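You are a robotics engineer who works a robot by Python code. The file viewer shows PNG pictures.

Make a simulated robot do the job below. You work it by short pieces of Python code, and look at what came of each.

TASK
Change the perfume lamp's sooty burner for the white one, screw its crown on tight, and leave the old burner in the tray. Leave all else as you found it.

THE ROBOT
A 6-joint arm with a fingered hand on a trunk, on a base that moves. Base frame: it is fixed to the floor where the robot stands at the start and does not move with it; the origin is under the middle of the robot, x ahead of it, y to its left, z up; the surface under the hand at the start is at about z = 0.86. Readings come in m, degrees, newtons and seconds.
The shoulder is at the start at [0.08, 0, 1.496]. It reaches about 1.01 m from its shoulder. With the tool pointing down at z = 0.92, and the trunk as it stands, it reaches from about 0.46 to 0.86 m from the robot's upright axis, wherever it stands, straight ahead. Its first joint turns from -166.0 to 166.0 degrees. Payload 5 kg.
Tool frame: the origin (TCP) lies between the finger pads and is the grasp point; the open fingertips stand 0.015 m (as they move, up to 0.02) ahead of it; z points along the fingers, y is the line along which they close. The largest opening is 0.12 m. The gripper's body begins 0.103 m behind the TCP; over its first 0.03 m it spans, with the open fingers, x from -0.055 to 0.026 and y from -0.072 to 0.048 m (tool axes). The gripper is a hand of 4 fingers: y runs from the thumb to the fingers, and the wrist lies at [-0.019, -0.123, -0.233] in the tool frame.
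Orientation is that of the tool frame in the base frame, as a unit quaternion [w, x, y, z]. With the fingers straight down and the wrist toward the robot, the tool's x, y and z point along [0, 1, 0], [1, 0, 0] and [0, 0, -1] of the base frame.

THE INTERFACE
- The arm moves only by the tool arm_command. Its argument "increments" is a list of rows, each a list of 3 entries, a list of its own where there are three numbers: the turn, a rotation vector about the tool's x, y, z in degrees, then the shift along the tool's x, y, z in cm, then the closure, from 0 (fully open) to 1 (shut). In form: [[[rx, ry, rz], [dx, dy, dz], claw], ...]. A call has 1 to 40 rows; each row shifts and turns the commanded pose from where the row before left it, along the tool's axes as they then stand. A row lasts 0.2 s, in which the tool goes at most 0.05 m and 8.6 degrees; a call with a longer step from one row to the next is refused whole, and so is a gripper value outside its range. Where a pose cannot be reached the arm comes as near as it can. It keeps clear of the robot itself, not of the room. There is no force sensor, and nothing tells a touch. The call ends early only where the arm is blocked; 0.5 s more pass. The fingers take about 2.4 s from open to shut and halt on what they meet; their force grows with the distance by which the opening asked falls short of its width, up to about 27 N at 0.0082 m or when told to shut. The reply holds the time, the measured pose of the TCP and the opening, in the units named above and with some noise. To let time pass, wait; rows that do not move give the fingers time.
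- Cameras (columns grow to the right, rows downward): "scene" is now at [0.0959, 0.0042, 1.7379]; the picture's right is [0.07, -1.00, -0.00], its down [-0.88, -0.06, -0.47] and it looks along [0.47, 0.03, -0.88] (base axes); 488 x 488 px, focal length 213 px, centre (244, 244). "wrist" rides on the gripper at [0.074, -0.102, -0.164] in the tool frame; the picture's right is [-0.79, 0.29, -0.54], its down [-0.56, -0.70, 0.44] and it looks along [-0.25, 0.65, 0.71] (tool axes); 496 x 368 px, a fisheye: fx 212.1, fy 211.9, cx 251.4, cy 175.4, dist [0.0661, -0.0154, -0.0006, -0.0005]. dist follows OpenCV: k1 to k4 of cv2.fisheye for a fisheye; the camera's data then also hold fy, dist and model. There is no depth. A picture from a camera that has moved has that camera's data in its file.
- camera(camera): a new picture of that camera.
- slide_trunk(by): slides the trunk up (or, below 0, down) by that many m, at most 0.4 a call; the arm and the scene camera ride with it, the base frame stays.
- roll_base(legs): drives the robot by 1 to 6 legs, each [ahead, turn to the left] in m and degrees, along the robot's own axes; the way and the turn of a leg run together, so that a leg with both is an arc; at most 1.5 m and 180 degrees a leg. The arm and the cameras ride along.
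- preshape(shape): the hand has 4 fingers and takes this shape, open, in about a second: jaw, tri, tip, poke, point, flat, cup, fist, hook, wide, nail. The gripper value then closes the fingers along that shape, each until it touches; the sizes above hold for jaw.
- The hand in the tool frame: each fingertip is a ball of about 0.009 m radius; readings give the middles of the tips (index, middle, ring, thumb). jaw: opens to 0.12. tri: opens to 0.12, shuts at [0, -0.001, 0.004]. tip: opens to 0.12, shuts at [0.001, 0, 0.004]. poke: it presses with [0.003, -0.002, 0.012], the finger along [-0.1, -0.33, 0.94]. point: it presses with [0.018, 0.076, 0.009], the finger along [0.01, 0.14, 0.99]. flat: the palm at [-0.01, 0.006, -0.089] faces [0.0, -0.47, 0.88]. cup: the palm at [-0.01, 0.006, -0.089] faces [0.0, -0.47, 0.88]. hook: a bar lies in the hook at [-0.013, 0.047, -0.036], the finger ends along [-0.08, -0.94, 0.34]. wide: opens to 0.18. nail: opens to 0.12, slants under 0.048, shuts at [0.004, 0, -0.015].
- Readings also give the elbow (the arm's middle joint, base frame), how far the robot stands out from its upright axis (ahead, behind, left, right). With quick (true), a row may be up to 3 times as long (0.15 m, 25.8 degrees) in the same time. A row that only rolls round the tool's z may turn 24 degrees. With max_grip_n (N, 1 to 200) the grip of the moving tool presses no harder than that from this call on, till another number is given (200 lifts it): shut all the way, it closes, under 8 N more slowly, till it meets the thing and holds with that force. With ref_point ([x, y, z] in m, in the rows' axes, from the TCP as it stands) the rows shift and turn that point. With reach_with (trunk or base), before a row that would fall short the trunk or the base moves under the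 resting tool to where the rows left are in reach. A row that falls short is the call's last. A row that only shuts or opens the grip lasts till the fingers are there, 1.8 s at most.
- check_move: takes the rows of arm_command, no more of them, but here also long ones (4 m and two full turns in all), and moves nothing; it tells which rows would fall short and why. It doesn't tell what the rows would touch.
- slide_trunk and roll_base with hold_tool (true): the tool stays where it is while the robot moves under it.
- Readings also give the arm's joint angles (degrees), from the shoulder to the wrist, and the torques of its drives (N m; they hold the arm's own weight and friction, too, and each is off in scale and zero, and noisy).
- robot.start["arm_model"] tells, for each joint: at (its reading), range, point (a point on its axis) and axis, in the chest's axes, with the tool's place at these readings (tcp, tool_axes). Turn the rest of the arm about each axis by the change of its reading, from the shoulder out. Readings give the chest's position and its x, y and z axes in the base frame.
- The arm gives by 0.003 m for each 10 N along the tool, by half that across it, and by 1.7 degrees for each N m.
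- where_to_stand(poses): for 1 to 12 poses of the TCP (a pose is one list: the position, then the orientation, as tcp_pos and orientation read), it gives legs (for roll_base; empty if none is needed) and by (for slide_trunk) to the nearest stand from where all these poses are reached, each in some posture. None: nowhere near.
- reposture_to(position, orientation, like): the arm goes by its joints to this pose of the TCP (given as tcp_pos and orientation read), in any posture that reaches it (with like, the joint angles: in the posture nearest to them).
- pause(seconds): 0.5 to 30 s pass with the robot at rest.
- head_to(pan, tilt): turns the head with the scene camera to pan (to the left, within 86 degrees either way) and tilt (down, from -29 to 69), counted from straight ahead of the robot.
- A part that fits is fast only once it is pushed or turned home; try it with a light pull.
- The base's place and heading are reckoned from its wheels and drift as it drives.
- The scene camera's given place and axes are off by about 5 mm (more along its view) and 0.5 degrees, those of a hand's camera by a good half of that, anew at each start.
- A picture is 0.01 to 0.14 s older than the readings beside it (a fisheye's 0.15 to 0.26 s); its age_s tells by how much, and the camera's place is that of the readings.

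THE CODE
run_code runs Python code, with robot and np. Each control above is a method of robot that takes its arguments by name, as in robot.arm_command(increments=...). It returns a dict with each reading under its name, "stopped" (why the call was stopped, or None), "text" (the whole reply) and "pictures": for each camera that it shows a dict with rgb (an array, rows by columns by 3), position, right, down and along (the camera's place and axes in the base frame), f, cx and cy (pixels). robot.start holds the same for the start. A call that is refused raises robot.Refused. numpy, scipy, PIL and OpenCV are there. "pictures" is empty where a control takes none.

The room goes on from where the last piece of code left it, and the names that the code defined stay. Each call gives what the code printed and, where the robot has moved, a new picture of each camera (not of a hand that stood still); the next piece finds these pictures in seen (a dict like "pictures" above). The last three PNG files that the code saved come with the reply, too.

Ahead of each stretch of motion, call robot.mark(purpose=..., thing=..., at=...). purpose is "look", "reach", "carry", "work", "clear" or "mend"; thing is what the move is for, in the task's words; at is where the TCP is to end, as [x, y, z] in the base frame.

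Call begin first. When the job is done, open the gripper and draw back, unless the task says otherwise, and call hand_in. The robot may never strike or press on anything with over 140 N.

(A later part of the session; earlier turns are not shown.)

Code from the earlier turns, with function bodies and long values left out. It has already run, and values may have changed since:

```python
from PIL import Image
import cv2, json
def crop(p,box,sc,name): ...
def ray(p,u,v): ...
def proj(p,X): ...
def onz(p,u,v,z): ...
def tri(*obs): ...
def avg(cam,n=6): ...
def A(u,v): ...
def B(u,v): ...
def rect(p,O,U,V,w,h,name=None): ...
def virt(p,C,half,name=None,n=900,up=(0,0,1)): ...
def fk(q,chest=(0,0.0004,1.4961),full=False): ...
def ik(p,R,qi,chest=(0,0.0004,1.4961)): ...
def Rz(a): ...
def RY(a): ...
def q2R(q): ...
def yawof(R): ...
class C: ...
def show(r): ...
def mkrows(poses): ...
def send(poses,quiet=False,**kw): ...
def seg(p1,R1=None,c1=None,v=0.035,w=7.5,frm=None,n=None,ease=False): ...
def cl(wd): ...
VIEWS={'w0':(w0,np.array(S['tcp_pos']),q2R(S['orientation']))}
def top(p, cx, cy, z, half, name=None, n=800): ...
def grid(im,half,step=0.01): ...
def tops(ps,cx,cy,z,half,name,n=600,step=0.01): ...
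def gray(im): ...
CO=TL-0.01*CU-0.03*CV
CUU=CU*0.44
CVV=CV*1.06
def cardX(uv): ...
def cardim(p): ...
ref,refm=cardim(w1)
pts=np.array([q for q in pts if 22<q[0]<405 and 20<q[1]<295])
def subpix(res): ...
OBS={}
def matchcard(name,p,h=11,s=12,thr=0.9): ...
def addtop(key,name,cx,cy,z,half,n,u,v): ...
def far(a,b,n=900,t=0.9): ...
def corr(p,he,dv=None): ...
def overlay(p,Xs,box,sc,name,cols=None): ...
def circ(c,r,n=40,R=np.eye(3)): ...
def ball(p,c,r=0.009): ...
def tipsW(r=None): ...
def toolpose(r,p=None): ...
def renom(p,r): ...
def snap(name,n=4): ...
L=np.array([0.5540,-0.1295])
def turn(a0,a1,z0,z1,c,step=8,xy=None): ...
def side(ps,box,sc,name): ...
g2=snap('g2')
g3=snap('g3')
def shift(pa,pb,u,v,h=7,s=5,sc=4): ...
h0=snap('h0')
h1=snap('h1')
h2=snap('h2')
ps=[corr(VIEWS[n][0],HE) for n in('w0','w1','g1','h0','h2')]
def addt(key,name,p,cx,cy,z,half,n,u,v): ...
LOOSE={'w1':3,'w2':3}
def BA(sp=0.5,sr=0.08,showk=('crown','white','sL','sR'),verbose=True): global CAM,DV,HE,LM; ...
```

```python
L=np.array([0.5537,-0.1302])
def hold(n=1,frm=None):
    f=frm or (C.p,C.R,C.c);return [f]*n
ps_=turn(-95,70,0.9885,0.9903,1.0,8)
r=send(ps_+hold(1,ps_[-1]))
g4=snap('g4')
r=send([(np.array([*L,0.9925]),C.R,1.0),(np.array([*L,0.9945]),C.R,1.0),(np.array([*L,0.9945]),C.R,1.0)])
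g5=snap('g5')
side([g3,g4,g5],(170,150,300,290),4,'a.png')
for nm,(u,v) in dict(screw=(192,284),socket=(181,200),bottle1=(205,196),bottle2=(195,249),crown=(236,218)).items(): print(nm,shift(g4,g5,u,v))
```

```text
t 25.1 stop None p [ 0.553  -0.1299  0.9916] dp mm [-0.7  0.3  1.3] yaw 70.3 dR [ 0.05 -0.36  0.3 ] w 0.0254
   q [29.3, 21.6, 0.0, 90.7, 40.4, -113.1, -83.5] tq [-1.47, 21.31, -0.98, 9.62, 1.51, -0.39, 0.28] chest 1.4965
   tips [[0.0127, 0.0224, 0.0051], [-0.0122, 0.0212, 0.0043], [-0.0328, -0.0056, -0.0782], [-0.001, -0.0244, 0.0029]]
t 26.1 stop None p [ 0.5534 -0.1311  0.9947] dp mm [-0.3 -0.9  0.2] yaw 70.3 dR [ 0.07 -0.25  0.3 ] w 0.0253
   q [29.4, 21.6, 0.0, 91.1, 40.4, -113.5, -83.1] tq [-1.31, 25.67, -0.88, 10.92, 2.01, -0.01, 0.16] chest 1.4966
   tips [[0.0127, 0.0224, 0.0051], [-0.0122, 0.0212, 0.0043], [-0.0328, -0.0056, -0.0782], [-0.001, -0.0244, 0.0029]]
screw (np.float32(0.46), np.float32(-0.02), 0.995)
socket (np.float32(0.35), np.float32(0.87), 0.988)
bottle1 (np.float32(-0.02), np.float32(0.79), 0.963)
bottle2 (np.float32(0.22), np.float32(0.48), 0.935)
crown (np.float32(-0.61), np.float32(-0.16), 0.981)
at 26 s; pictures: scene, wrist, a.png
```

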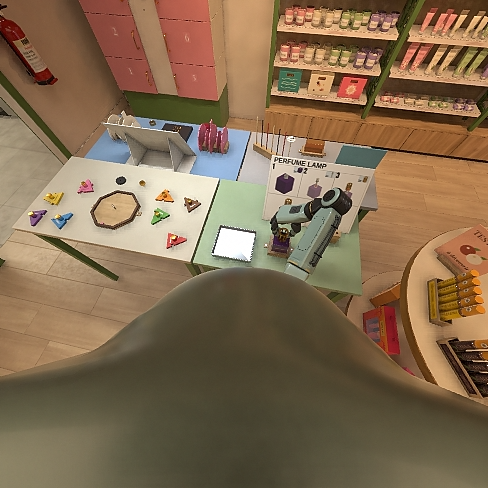

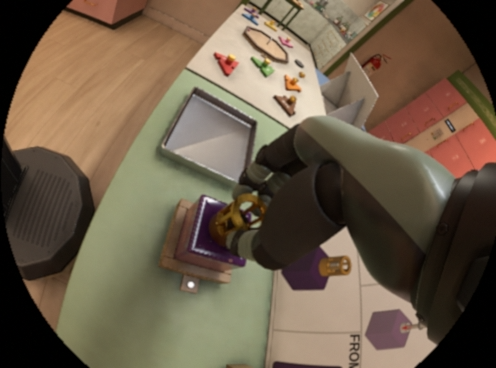

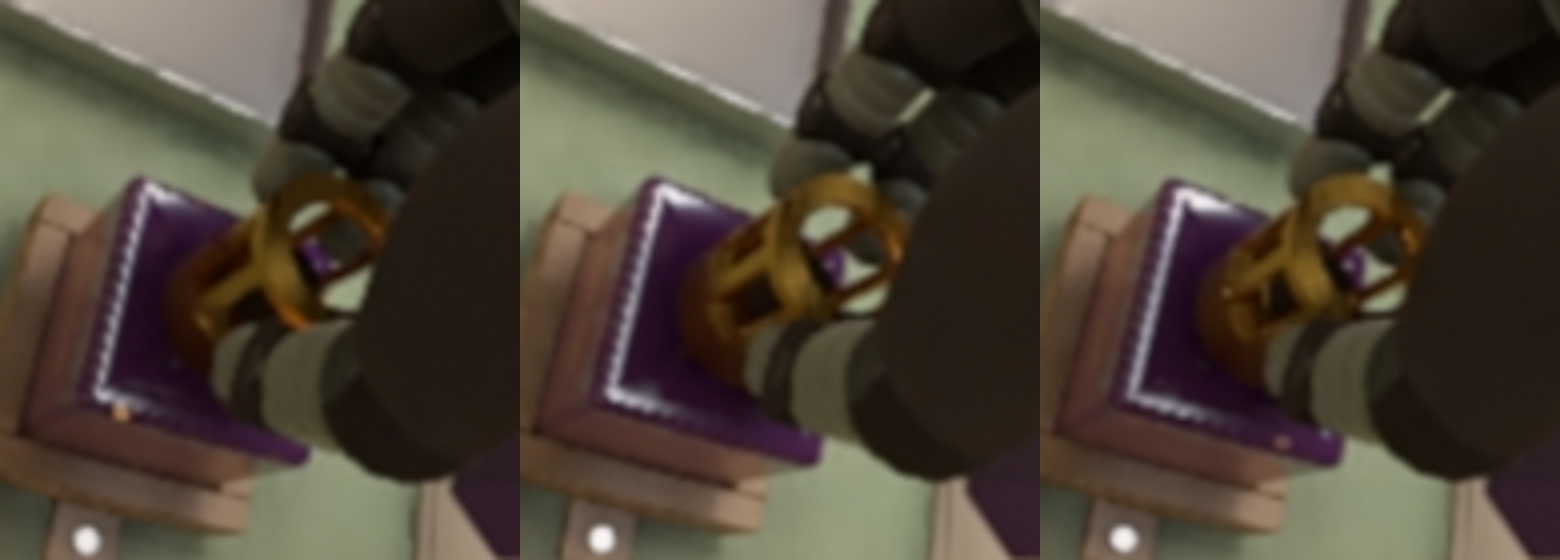

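```python
pc=corr(g4,HE)
for nm,(u,v,z) in dict(screw=(192,284,.87),socket=(181,200,.888),socket2=(166,262,.888),socket3=(228,276,.888),bottle1=(205,196,.935),bottle2=(195,249,.935),bottle3=(243,262,.935),crown=(236,218,1.0),crown2=(248,199,1.0),skirt=(213,228,.95),tray=(165,150,.886),tray2=(196,89,.886),card=(338,264,.95),card2=(385,328,1.0),thumb=(232,245,.98)).items():
    X=onz(pc,u,v,z);e=proj(pc,X-[0,0,0.003])[0]-[u,v]
    print(nm,'expect for 3mm',e.round(2),'g4-g5',np.array(shift(g4,g5,u,v)),'g2-g3',np.array(shift(g2,g3,u,v)),'h0-g3',np.array(shift(h0,g3,u,v)))
d=np.clip(128+3*(g5['rgb'].astype(float)-g4['rgb']),0,255).astype(np.uint8);crop(d,(140,130,320,310),5,'a.png')
```

```text
screw expect for 3mm [-0.71  0.02] g4-g5 [ 0.46000001 -0.02        0.995     ] g2-g3 [-0.37   0.62   0.992] h0-g3 [ 0.67000002 -0.09        0.995     ]
socket expect for 3mm [-0.61  0.75] g4-g5 [0.34999999 0.87       0.988     ] g2-g3 [0.19       0.66000003 0.989     ] h0-g3 [ 0.43000001 -0.07        0.993     ]
socket2 expect for 3mm [-0.5   0.23] g4-g5 [0.47999999 0.31       0.958     ] g2-g3 [0.03       0.41999999 0.931     ] h0-g3 [ 0.66000003 -0.03        0.964     ]
socket3 expect for 3mm [-1.01  0.13] g4-g5 [0.12  0.16  0.984] g2-g3 [-0.38999999  0.73000002  0.989     ] h0-g3 None
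bottle1 expect for 3mm [-0.93  0.9 ] g4-g5 [-0.02        0.79000002  0.963     ] g2-g3 [0.17  0.37  0.966] h0-g3 [ 0.80000001 -0.83999997  0.922     ]
bottle2 expect for 3mm [-0.91  0.42] g4-g5 [0.22       0.47999999 0.935     ] g2-g3 [-0.01   0.13   0.877] h0-g3 [ 1.09000003 -1.26999998  0.862     ]
bottle3 expect for 3mm [-1.3  0.3] g4-g5 [0.34999999 0.19       0.993     ] g2-g3 [-0.08  0.34  0.99] h0-g3 None
crown expect for 3mm [-1.66  0.96] g4-g5 [-0.61000001 -0.16        0.981     ] g2-g3 [-0.20999999  0.17        0.992     ] h0-g3 [ 1.15999997 -2.50999999  0.903     ]
crown2 expect for 3mm [-1.67  1.11] g4-g5 [-0.43000001  0.05        0.987     ] g2-g3 [ 0.01  -0.01   0.983] h0-g3 [ 1.44000006 -1.86000001  0.337     ]
skirt expect for 3mm [-1.11  0.67] g4-g5 [-0.5         0.33000001  0.924     ] g2-g3 [-0.44999999  0.03        0.989     ] h0-g3 [1.74000001 4.63000011 0.874     ]
tray expect for 3mm [-0.47  1.06] g4-g5 [0.41999999 1.21000004 0.987     ] g2-g3 [0.69       0.56999999 0.993     ] h0-g3 [0.44999999 0.04       0.992     ]
tray2 expect for 3mm [-0.56  1.04] g4-g5 [0.01       1.09000003 0.996     ] g2-g3 [1.17999995 0.89999998 0.994     ] h0-g3 [ 0.07  -0.08   0.997]
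card expect for 3mm [-1.5   0.33] g4-g5 [-0.67000002  0.2         0.993     ] g2-g3 [-0.04        1.59000003  0.992     ] h0-g3 [ 0.30000001 -0.31999999  0.99      ]
card2 expect for 3mm [-1.78  0.12] g4-g5 [-0.76999998  0.12        0.904     ] g2-g3 [-1.41999996  2.28999996  0.929     ] h0-g3 [-1.12  -0.08   0.886]
thumb expect for 3mm [-1.51  0.57] g4-g5 [-0.09  -0.11   0.989] g2-g3 [ 0.03  -0.19   0.996] h0-g3 [-0.23        0.51999998  0.329     ]
at 26 s; pictures: a.png
```

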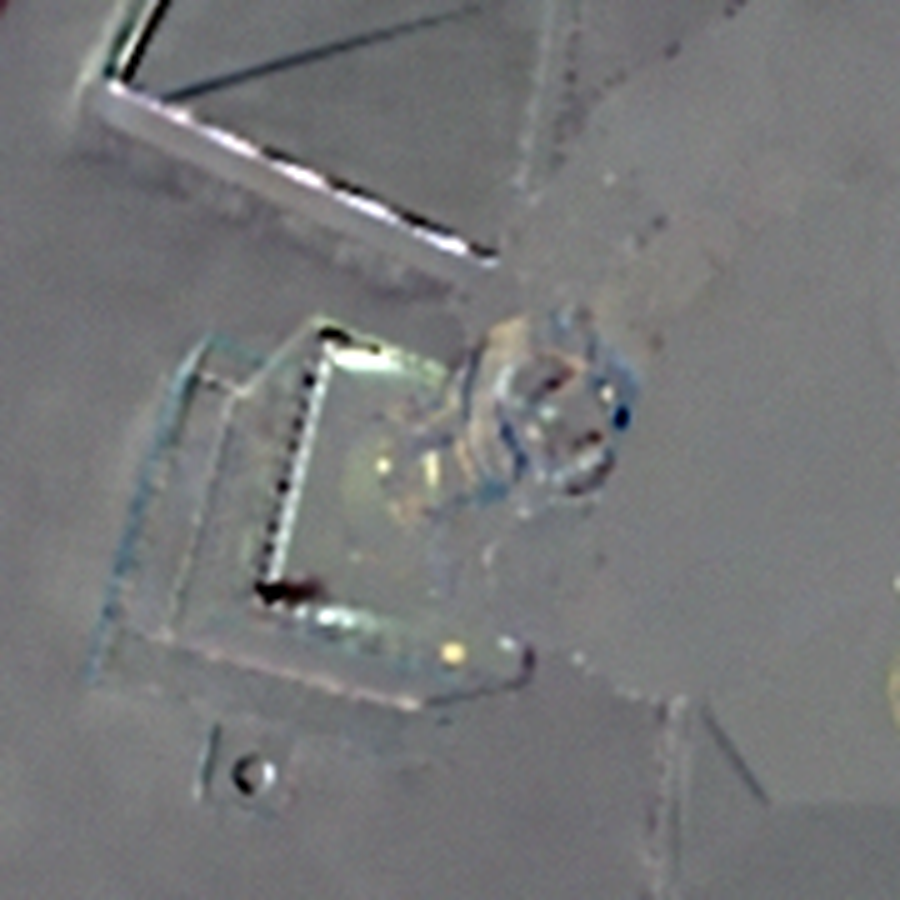

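```python
r=send([(np.array([*L,0.9965]),C.R,1.0),(np.array([*L,0.9985]),C.R,1.0),(np.array([*L,0.9985]),C.R,1.0)])
g6=snap('g6')
side([g4,g5,g6],(170,150,300,290),4,'a.png')
FE=dict(screw=(192,284,.87),socket=(181,200,.888),socket2=(166,262,.888),socket3=(228,276,.888),bottle1=(205,196,.935),bottle2=(195,249,.935),bottle3=(243,262,.935),crown=(236,218,1.0),crown2=(248,199,1.0),skirt=(213,228,.95),tray=(165,150,.886),tray2=(196,89,.886),card=(338,264,.95),thumb=(232,245,.98))
def cmpf(a,b):
    for nm,(u,v,z) in FE.items():
        X=onz(pc,u,v,z);e=proj(pc,X-[0,0,0.004])[0]-[u,v];s=shift(a,b,u,v)
        print(nm,'still thing, 4mm',e.round(2),'seen',None if s is None else np.array(s,float).round(2))
cmpf(g5,g6)
```

```text
t 26.8 stop None p [ 0.5543 -0.1304  0.9969] dp mm [ 0.6 -0.2 -1.6] yaw 70.3 dR [ 0.07 -0.25  0.3 ] w 0.0254
   q [29.4, 21.9, 0.0, 91.3, 40.6, -113.9, -82.8] tq [-1.18, 26.05, -0.84, 10.99, 1.96, 0.03, 0.25] chest 1.4966
   tips [[0.0112, 0.023, 0.0055], [-0.0122, 0.0212, 0.0043], [-0.0328, -0.0056, -0.0782], [-0.0002, -0.0235, 0.0022]]
screw still thing, 4mm [-0.94  0.03] seen [-1.39 -0.22  1.  ]
socket still thing, 4mm [-0.81  1.  ] seen [-0.99  0.29  0.99]
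socket2 still thing, 4mm [-0.67  0.3 ] seen [-1.08  0.06  0.95]
socket3 still thing, 4mm [-1.35  0.17] seen [-1.33  0.12  0.98]
bottle1 still thing, 4mm [-1.24  1.2 ] seen [ 0.25 -0.29  0.98]
bottle2 still thing, 4mm [-1.21  0.56] seen [-0.85 -0.73  0.98]
bottle3 still thing, 4mm [-1.73  0.4 ] seen [-0.93  0.25  0.99]
crown still thing, 4mm [-2.2   1.28] seen [-0.79  0.45  0.88]
crown2 still thing, 4mm [-2.21  1.48] seen [0.7  0.58 0.93]
skirt still thing, 4mm [-1.48  0.89] seen [-1.39 -0.46  0.82]
tray still thing, 4mm [-0.62  1.41] seen [-0.82  0.83  0.99]
tray2 still thing, 4mm [-0.75  1.39] seen [-0.66  1.02  1.  ]
card still thing, 4mm [-1.99  0.44] seen [-1.98  0.37  1.  ]
thumb still thing, 4mm [-2.    0.76] seen [-1.23 -0.02  0.99]
at 27 s; pictures: scene, wrist, a.png
```

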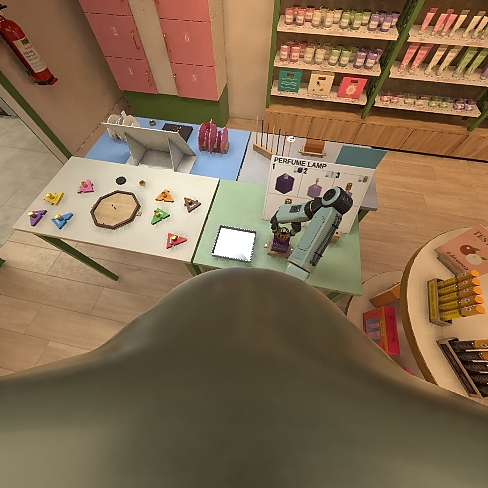

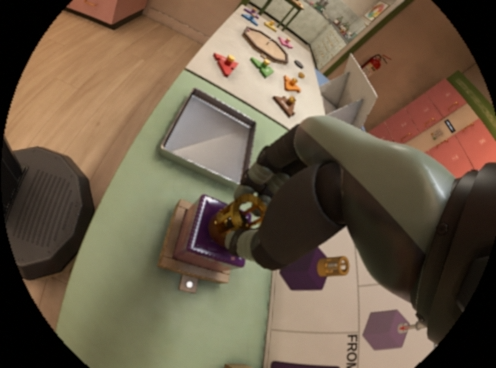

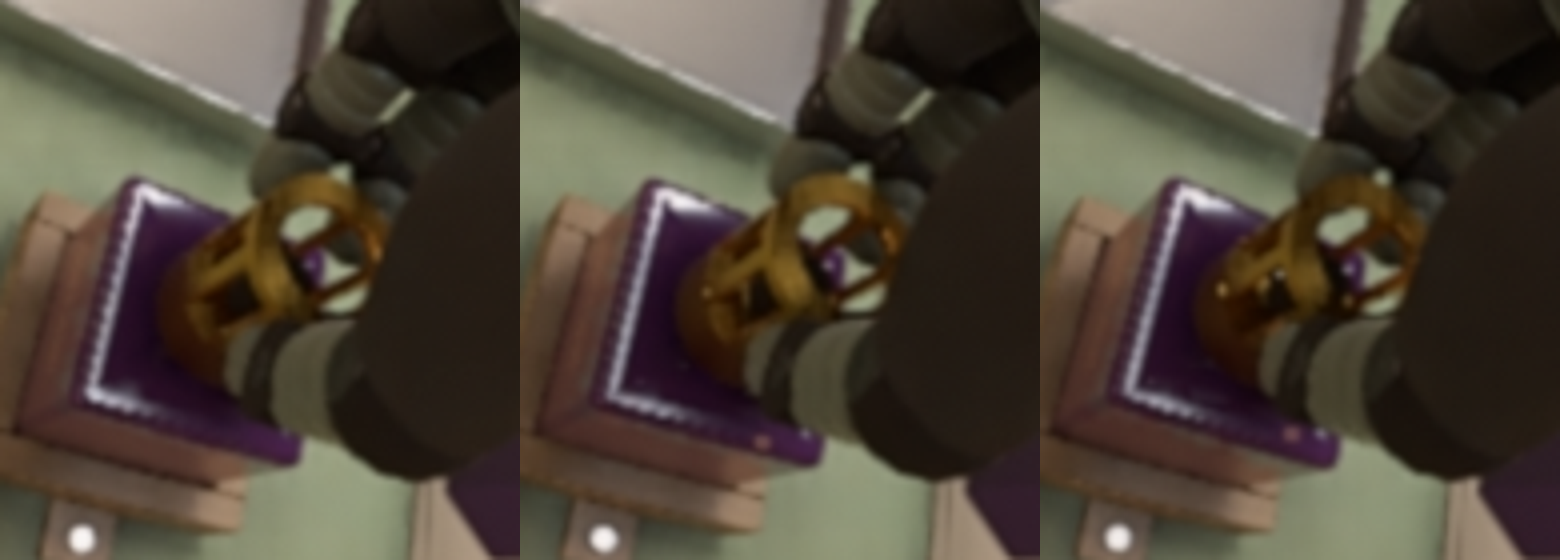

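```python
r=send([(np.array([*L,0.994]),C.R,1.0),(np.array([*L,0.9900]),C.R,1.0),(np.array([*L,0.9900]),C.R,1.0),(np.array([*L,0.9900]),C.R,cl(0.058))])
h3=snap('h3')
r=send(turn(70,-95,0.9900,0.9900,cl(0.058),21)+[(np.array([*L,0.9900]),RY(-95),1.0)])
h4=snap('h4')
ps_=turn(-95,70,0.9900,0.9918,1.0,8)
r=send(ps_+hold(1,ps_[-1]))
g7=snap('g7')
side([h0,h3,g7],(170,150,300,290),4,'a.png')
tops([corr(h0,HE),corr(h3,HE)],0.5527,-0.1305,1.007,0.03,'b.png',n=700,step=0.005)
cmpf(h0,h3)
```

```text
t 28.9 stop None p [ 0.5521 -0.1298  0.9911] dp mm [-1.6  0.4  1.1] yaw 70.3 dR [0.  0.  0.3] w 0.0586
   q [29.4, 21.7, 0.0, 90.6, 40.3, -113.2, -83.5] tq [-1.16, 21.81, -0.98, 8.91, 1.26, 0.15, 0.07] chest 1.4958
   tips [[0.0114, 0.0384, 0.0049], [-0.0117, 0.0396, 0.0048], [-0.0332, -0.0081, -0.0664], [0.0009, -0.0394, 0.0024]]
t 33.1 stop None p [ 0.5535 -0.1301  0.9906] dp mm [-0.2  0.1  0.6] yaw -94.9 dR [-0.22  0.12  0.07] w 0.0266
   q [0.6, 14.7, 0.0, 100.9, -40.8, -112.6, 77.0] tq [-2.17, 19.17, -1.01, 9.51, -0.79, -0.02, 0.0] chest 1.4958
   tips [[0.0112, 0.0198, 0.004], [-0.0122, 0.0233, 0.0045], [-0.0331, -0.0082, -0.0716], [0.0034, -0.0197, 0.0018]]
t 38.0 stop None p [ 0.5534 -0.1294  0.9929] dp mm [-0.3  0.8  1.1] yaw 70.3 dR [ 0.43 -0.19  0.3 ] w 0.0252
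   q [29.5, 21.6, 0.0, 90.6, 40.8, -113.3, -83.3] tq [-0.12, 24.15, -0.88, 10.78, 1.37, 0.25, 0.16] chest 1.4957
   tips [[0.0112, 0.0198, 0.004], [-0.0122, 0.0233, 0.0045], [-0.0328, -0.0045, -0.078], [-0.0007, -0.0198, 0.0011]]
screw still thing, 4mm [-0.94  0.03] seen [ 0.44 -0.93  1.  ]
socket still thing, 4mm [-0.81  1.  ] seen [ 0.59 -0.4   0.99]
socket2 still thing, 4mm [-0.67  0.3 ] seen [ 0.3 -0.9  0.9]
socket3 still thing, 4mm [-1.35  0.17] seen [-0.24 -0.43  0.98]
bottle1 still thing, 4mm [-1.24  1.2 ] seen [ 0.94 -0.85  0.97]
bottle2 still thing, 4mm [-1.21  0.56] seen [-0.06 -1.92  0.98]
bottle3 still thing, 4mm [-1.73  0.4 ] seen [ 0.3  -0.16  0.98]
crown still thing, 4mm [-2.2   1.28] seen None
crown2 still thing, 4mm [-2.21  1.48] seen [ 2.26 -1.69  0.66]
skirt still thing, 4mm [-1.48  0.89] seen [-0.07  0.19  0.96]
tray still thing, 4mm [-0.62  1.41] seen [0.82 0.15 0.98]
tray2 still thing, 4mm [-0.75  1.39] seen [0.28 0.25 0.99]
card still thing, 4mm [-1.99  0.44] seen [-0.31 -0.61  0.99]
thumb still thing, 4mm [-2.    0.76] seen [ 0.59 -0.69  0.83]
at 38 s; pictures: scene, wrist, a.png, b.png
```

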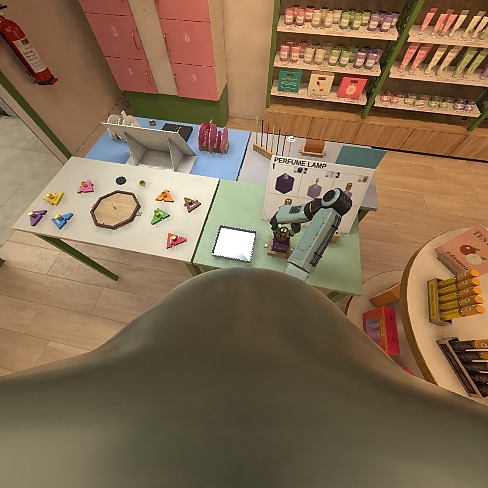

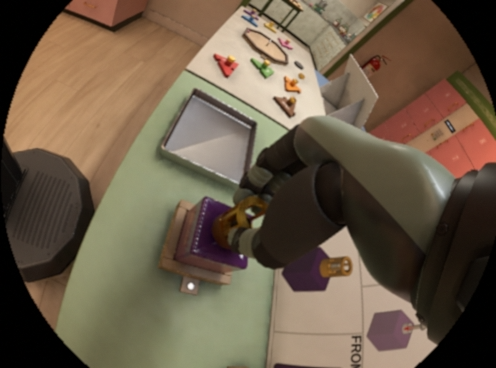

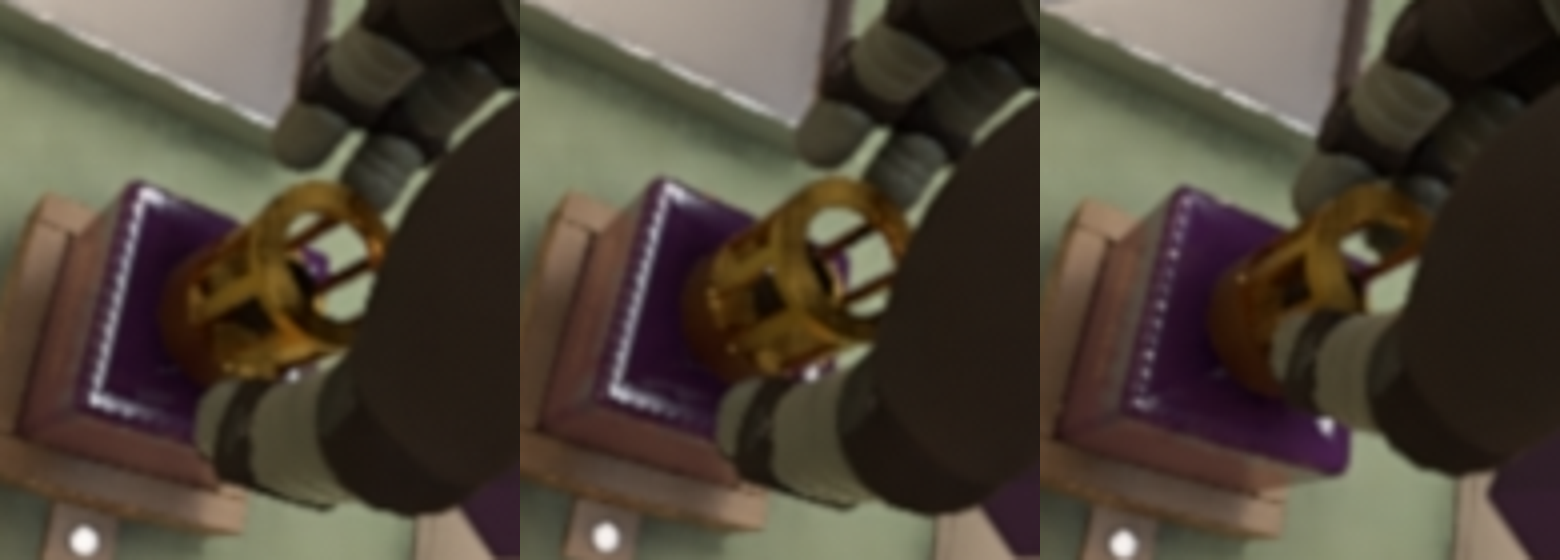

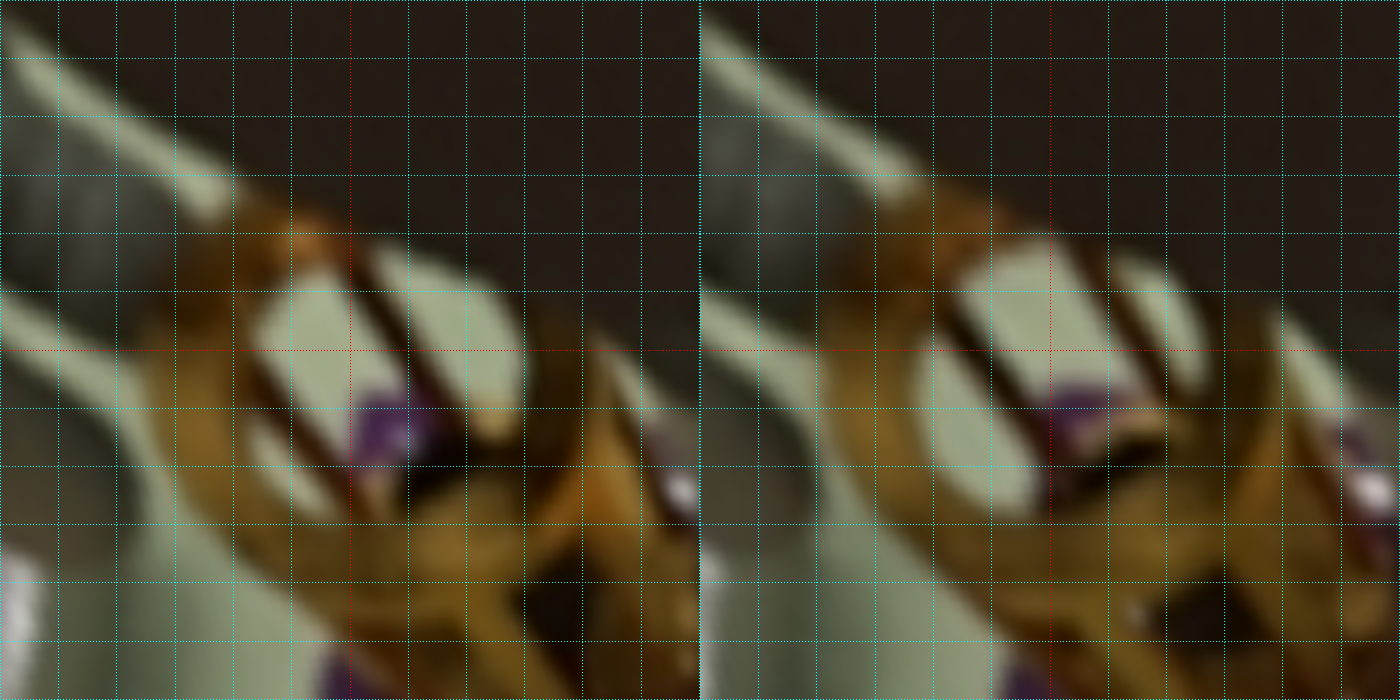

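```python
r=send([(np.array([*L,0.9945]),C.R,1.0),(np.array([*L,0.9975]),C.R,1.0),(np.array([*L,0.9975]),C.R,1.0)])
g8=snap('g8')
side([h3,g7,g8],(170,150,300,290),4,'a.png')
FE.update(bottle1=(206,198,.935),bottle2=(195,251,.935),bottle3=(245,264,.935),skirt=(215,228,.95))
cmpf(g7,g8)
```

```text
t 38.8 stop None p [ 0.5535 -0.1297  0.9962] dp mm [-0.2  0.5 -1.3] yaw 70.3 dR [ 0.56 -0.1   0.3 ] w 0.0245
   q [29.5, 21.9, 0.0, 91.0, 41.0, -113.8, -82.8] tq [0.23, 25.86, -1.01, 11.39, 1.66, -0.02, 0.14] chest 1.4961
   tips [[0.0112, 0.0198, 0.004], [-0.0098, 0.0214, 0.0032], [-0.0328, -0.0045, -0.078], [-0.0007, -0.0198, 0.0011]]
screw still thing, 4mm [-0.94  0.03] seen [-1.24 -0.15  1.  ]
socket still thing, 4mm [-0.81  1.  ] seen [-1.23  0.25  0.98]
socket2 still thing, 4mm [-0.67  0.3 ] seen [-0.87  0.07  0.94]
socket3 still thing, 4mm [-1.35  0.17] seen [-1.4  -0.02  0.99]
bottle1 still thing, 4mm [-1.25  1.17] seen [-0.2   0.    0.99]
bottle2 still thing, 4mm [-1.21  0.54] seen [-0.34 -0.16  0.82]
bottle3 still thing, 4mm [-1.75  0.38] seen [-0.64 -0.16  0.99]
crown still thing, 4mm [-2.2   1.28] seen [0.77 0.37 0.98]
crown2 still thing, 4mm [-2.21  1.48] seen [-0.98  0.3   0.69]
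skirt still thing, 4mm [-1.5   0.89] seen [-0.22  0.73  0.98]
tray still thing, 4mm [-0.62  1.41] seen [-1.16  0.59  0.99]
tray2 still thing, 4mm [-0.75  1.39] seen [-1.21  0.45  1.  ]
card still thing, 4mm [-1.99  0.44] seen [-2.07 -0.01  1.  ]
thumb still thing, 4mm [-2.    0.76] seen [0.59 0.24 0.97]
at 39 s; pictures: scene, wrist, a.png
```

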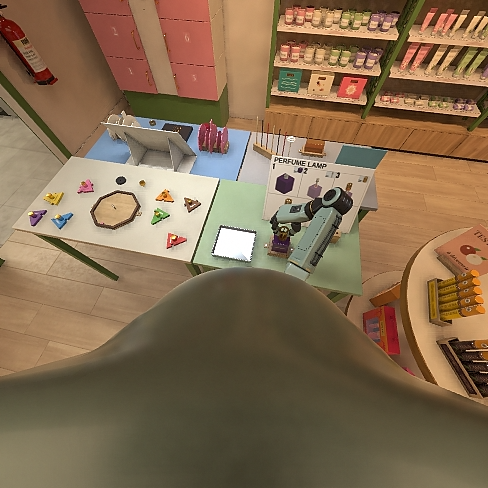

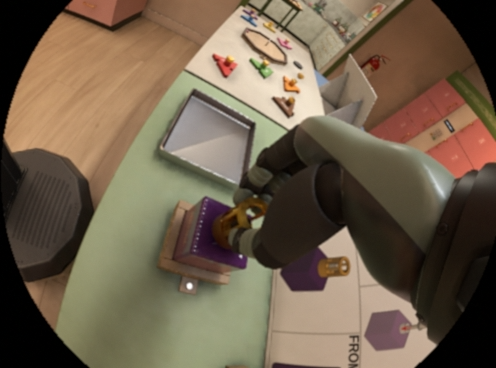

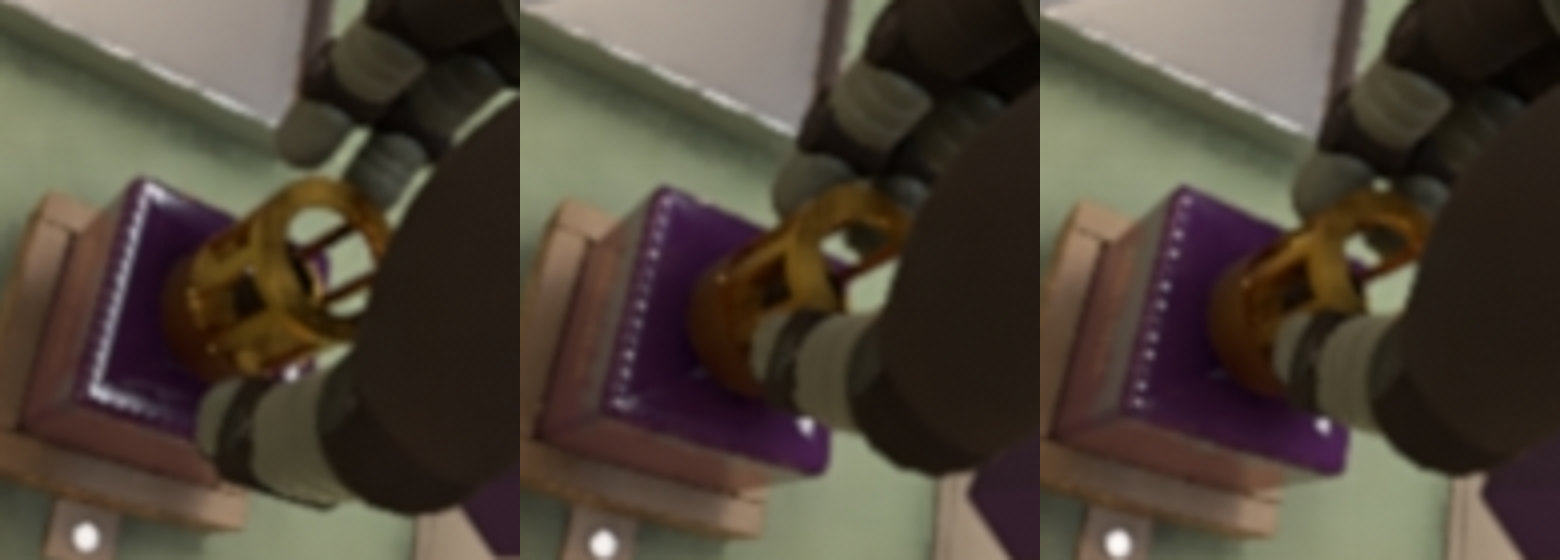

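```python
r=send([(np.array([*L,0.994]),C.R,1.0),(np.array([*L,0.9905]),C.R,1.0),(np.array([*L,0.9905]),C.R,1.0),(np.array([*L,0.9905]),C.R,cl(0.058))])
h5=snap('h5')
print([matchcard(n,VIEWS[n][0],thr=0.85,s=16) for n in('h3','h4','h5')])
def blob(p,X,rad=0.008,half=0.012,n=96):
    im=gray(top(p,X[0],X[1],X[2],half,n=n)).astype(float);th=(np.percentile(im,50)+np.percentile(im,97))/2
    m=(im>th).astype(np.uint8);k,lab,st,cen=cv2.connectedComponentsWithStats(m);j=1+np.argmin([np.linalg.norm(c_-n/2)+(1e3 if s_[4]<150 else 0) for c_,s_ in zip(cen[1:],st[1:])])
    u,v=cen[j];return proj(p,[X[0]+half-2*half*v/(n-1),X[1]+half-2*half*u/(n-1),X[2]])[0]
for n in('h0','h3','h5'): OBS['sR'][n]=blob(corr(VIEWS[n][0],HE),LM['sR'])
BA()
Image.fromarray(np.hstack([virt(CAM[n],[0.5527,-0.1305,0.975],0.045,n=520)[0] for n in('h0','h3','h5')])).save('a.png')
tops([CAM[n] for n in('h0','h3','h5')],0.5527,-0.1305,1.007,0.03,'b.png',n=500,step=0.005)
tops([CAM[n] for n in('w0','w1','w2','w3')],0.5527,-0.1305,0.94,0.05,'c.png',n=400,step=0.01)
```

```text
t 40.9 stop None p [ 0.5535 -0.1297  0.9928] dp mm [-0.2  0.5  2.3] yaw 70.3 dR [0.  0.  0.3] w 0.0582
   q [29.3, 21.7, 0.0, 90.7, 40.4, -113.4, -83.3] tq [-1.26, 20.96, -0.73, 9.08, 1.26, 0.11, 0.09] chest 1.494
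   tips [[0.0111, 0.038, 0.0046], [-0.011, 0.0379, 0.0041], [-0.0332, -0.0086, -0.0662], [-0.0001, -0.0405, 0.0029]]
[6, 26, 6]
HE [ 4.51  1.87  2.15  0.09  0.19 -0.08] sd [1.81 1.49 2.21 0.16 0.16 0.18] rms 0.28 28
w0 [-0.04  0.03  0.06  0.03  0.01 -0.04]
w1 [-0.78  0.17  0.26 -0.01  0.14  0.36]
w2 [-0.86  0.18  0.55 -0.08  0.16  0.12]
w3 [ 0.19  0.18  0.22 -0.05 -0.07 -0.03]
g0 [ 0.11  0.09  0.03  0.02 -0.01 -0.  ]
h0 [ 0.23  0.36  0.4   0.02 -0.07  0.05]
h2 [ 0.34 -0.4  -0.02 -0.02 -0.02  0.04]
h3 [ 0.27 -0.35 -0.07 -0.03 -0.02 -0.04]
h4 [-0.57  0.02 -0.51  0.04  0.08 -0.03]
h5 [-0.35  0.03 -0.2   0.01  0.06 -0.01]
crown [ 0.5528 -0.1305  1.0052] [0.5 0.4 3.1] {'w0': [-0.1, -0.1], 'w1': [0.1, 0.1], 'w2': [0.0, -0.3], 'w3': [-0.0, 0.1]}
white [ 0.6176 -0.3194  0.9516] [0.9 0.9 3.2] {'w0': [-0.1, 0.0], 'w1': [0.2, -0.4], 'w2': [0.4, 0.3], 'w3': [-0.1, 0.0]}
sL [ 0.5609 -0.071   0.8709] [0.6 0.5 3.5] {'w1': [-0.1, 0.0], 'w2': [0.0, 0.1], 'w3': [-0.1, -0.1], 'h2': [0.0, -0.0]}
sR [ 0.5468 -0.1891  0.8641] [ 6.5  0.8 19.5] {'w0': [-0.0, -0.0], 'h0': [-0.0, 0.0], 'h3': [0.1, 0.1], 'h5': [-0.1, -0.1]}
at 41 s; pictures: scene, wrist, a.png, b.png, c.png
```

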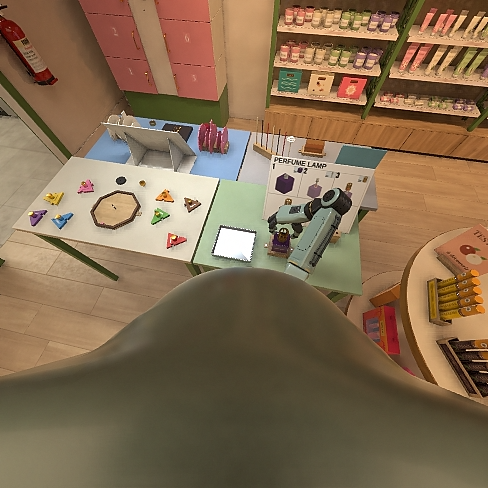

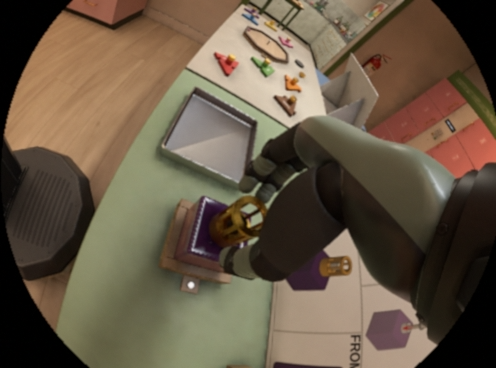

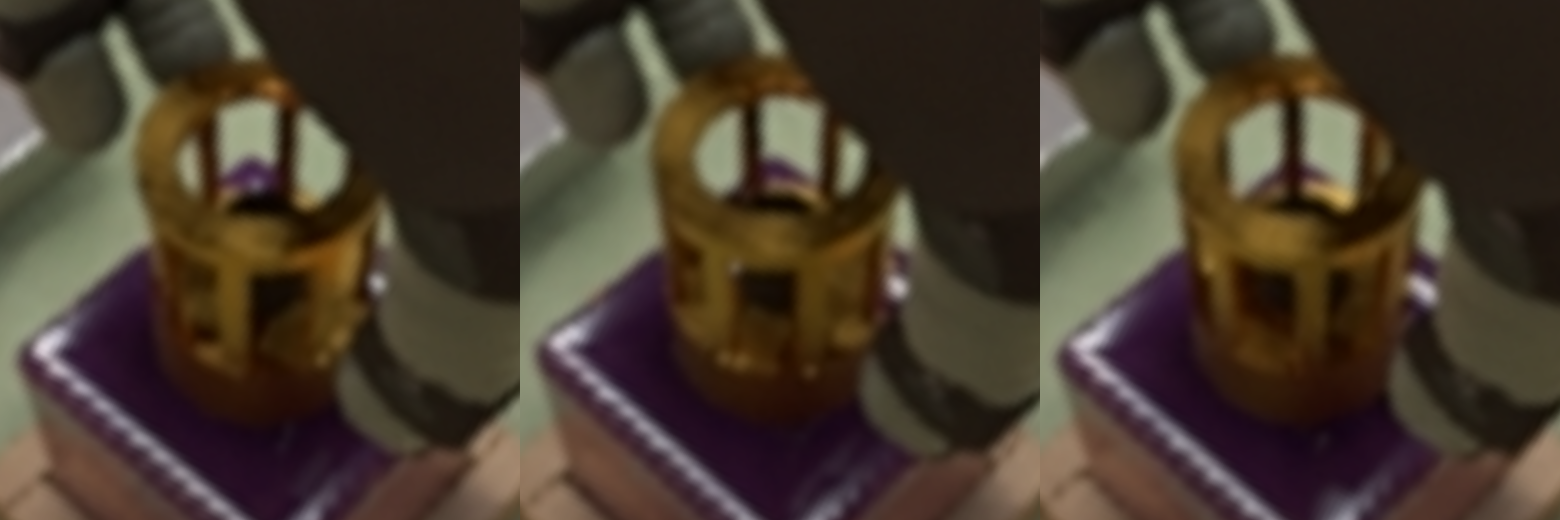

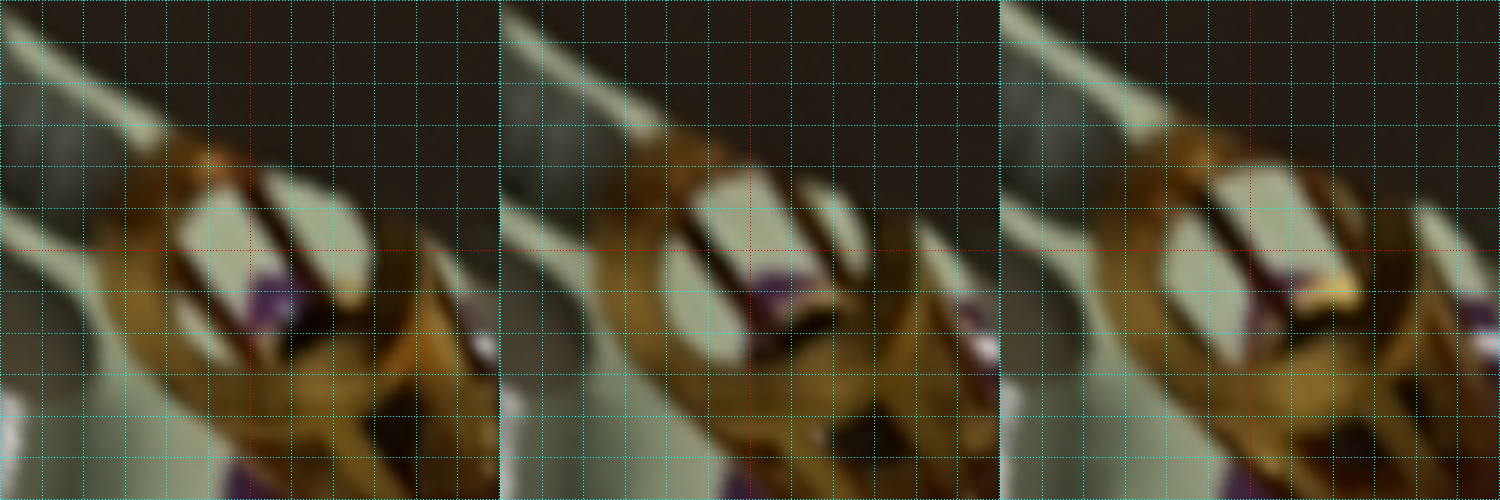

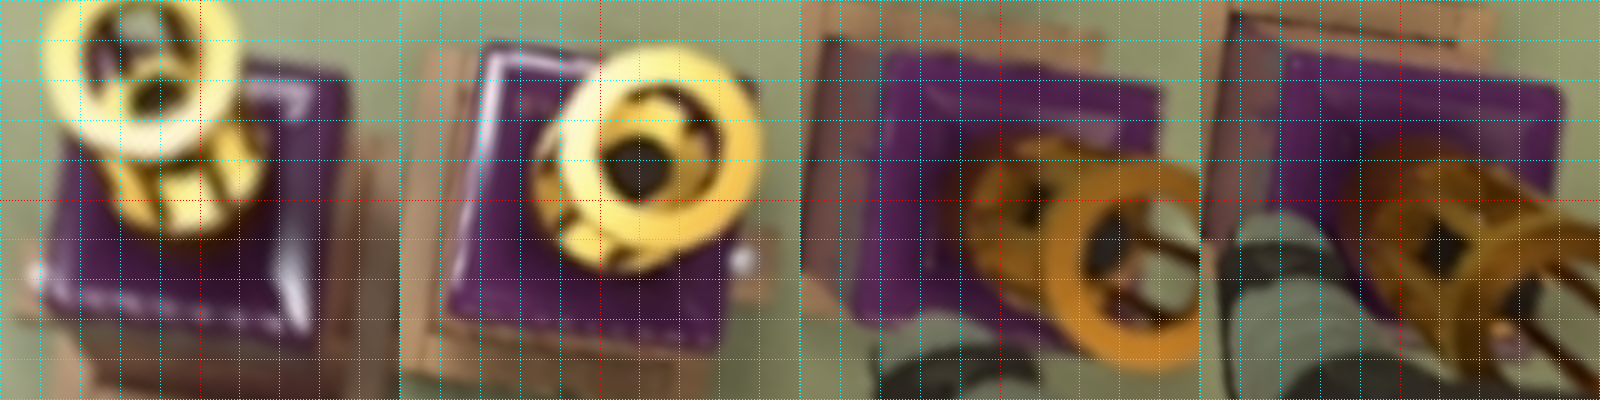

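```python
def vover(p,Cc,half,Xs,n=800,cols=None):
    Cc=np.array(Cc,float);d=Cc-p['position'];D=np.linalg.norm(d);d/=D
    r=np.cross(d,(0,0,1));r/=np.linalg.norm(r);dn=np.cross(d,r)
    im,bk=virt(p,Cc,half,n=n);im=(255*(im/255.)**0.7).astype(np.uint8)
    for j,X in enumerate(Xs):
        col=(cols or [(255,0,0),(0,255,255),(0,0,255),(255,255,255),(255,0,255),(0,255,0)]*5)[j]
        Y=np.atleast_2d(X)-p['position'];s=D/(Y@d)
        for u,v in zip((Y@r*s/half+1)*(n-1)/2,(Y@dn*s/half+1)*(n-1)/2): cv2.circle(im,(int(round(u)),int(round(v))),1,col,-1)
    return im
A0=np.array([0.5528,-0.1305])
def rings(zs,r=0.0205,xy=A0): return [circ([*xy,z],r,48) for z in zs]
Image.fromarray(np.hstack([vover(CAM[n],[*A0,0.975],0.05,rings([1.005,0.97,0.95]),n=750) for n in('w3','h5')])).save('a.png')
Image.fromarray(np.hstack([vover(CAM[n],[*A0,0.975],0.05,rings([1.005,0.97,0.95]),n=750) for n in('w0','w2')])).save('b.png')
```

```text
at 41 s; pictures: a.png, b.png
```

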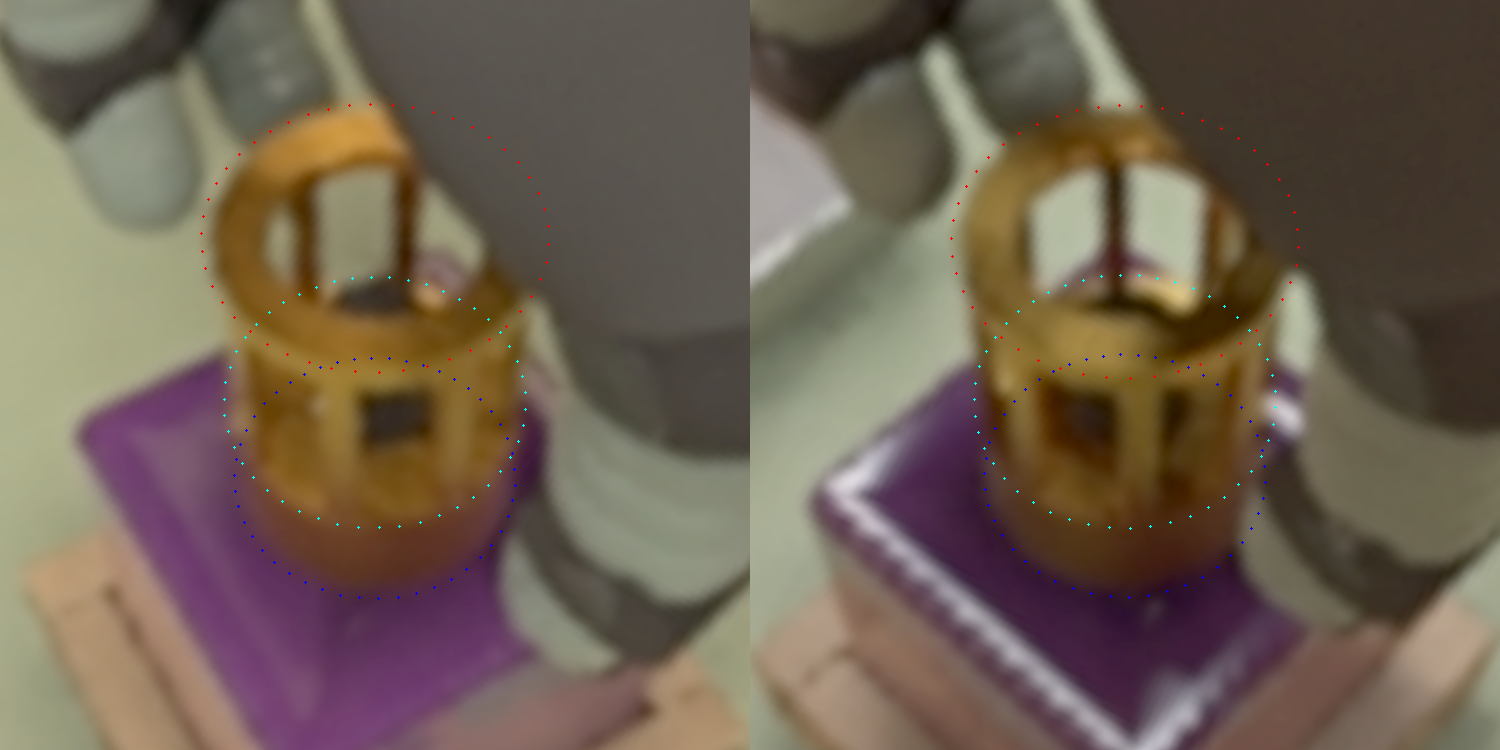

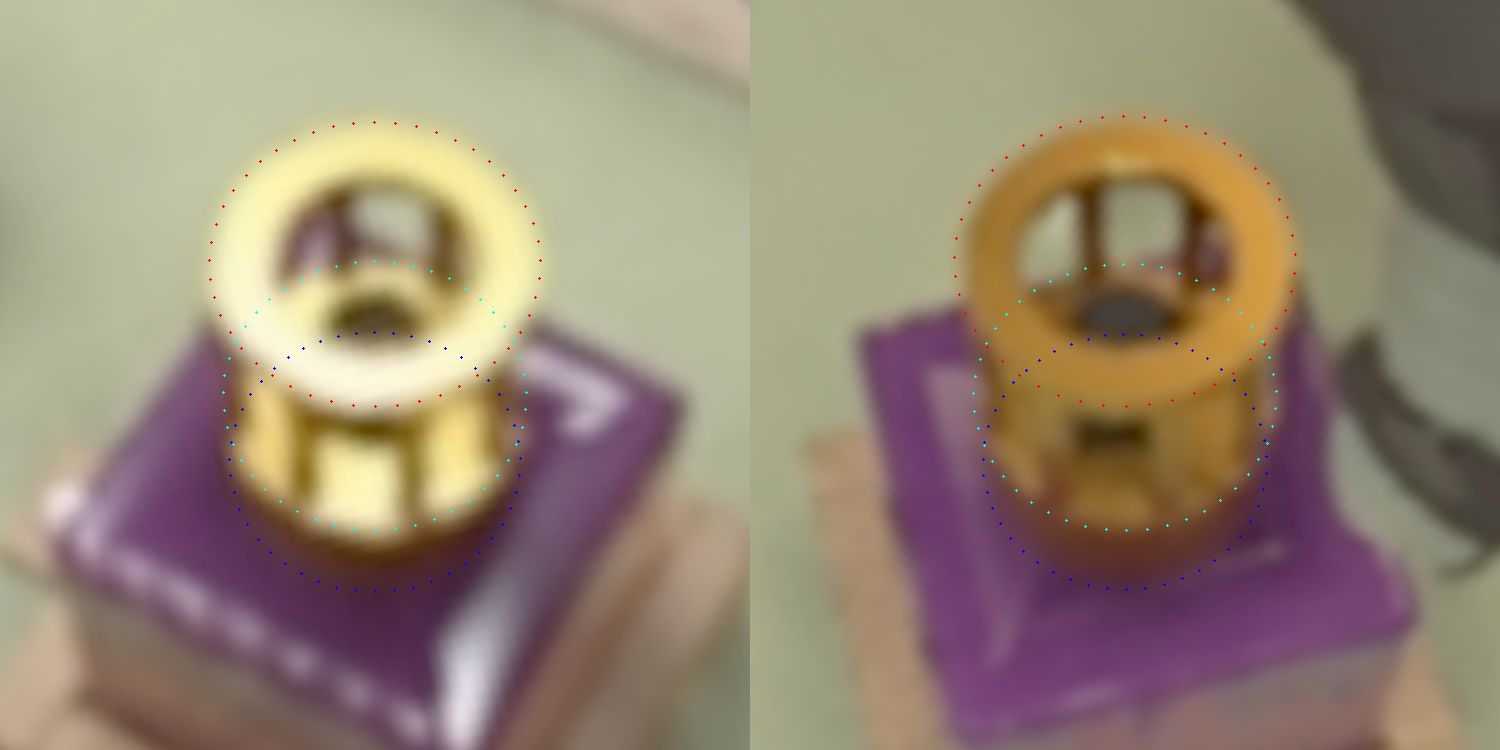

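```python
pc=CAM['h5'];T=tipsW()
overlay(pc,[np.vstack([ball(pc,T[i]) for i in(0,1,3)])],(200,150,300,290),6,'b.png')
ZS=0.9665
ps_=turn(70,-95,0.9905,0.9905,cl(0.058),21)
ps_+=seg([*L,ZS],frm=ps_[-1],v=0.012)
r=send(ps_+hold(1,ps_[-1]))
h6=snap('h6')
r=send([(C.p,C.R,1.0)])
h7=snap('h7')
Image.fromarray(np.hstack([vover(corr(p,HE),[*A0,0.975],0.05,rings([1.007,0.972,0.952],0.02),n=750) for p in(h6,h7)])).save('a.png')
```

```text
t 43.7 stop None p [ 0.5549 -0.1305  0.9675] dp mm [ 1.2 -0.3  1. ] yaw -94.9 dR [-0.11  0.    0.07] w 0.0584
   q [0.7, 13.9, 0.0, 98.1, -39.7, -109.7, 79.5] tq [-1.22, 18.8, -0.92, 9.7, -0.97, 0.35, 0.02] chest 1.4963
   tips [[0.0111, 0.038, 0.0046], [-0.011, 0.0379, 0.0041], [-0.0332, -0.0086, -0.0662], [0.0005, -0.0388, 0.0042]]
t 45.8 stop None p [ 0.5545 -0.1302  0.9678] dp mm [0.8 0.  1.3] yaw -94.7 dR [0.  0.  0.3] w 0.0291
   q [0.7, 13.8, 0.0, 98.1, -39.7, -109.7, 79.4] tq [-0.55, 18.52, -1.05, 9.68, -1.08, 0.42, 0.16] chest 1.4964
   tips [[0.0119, 0.0231, 0.0054], [-0.0125, 0.025, 0.0052], [-0.0331, -0.0082, -0.073], [0.001, -0.0263, 0.0032]]
at 46 s; pictures: scene, wrist, b.png, a.png
```

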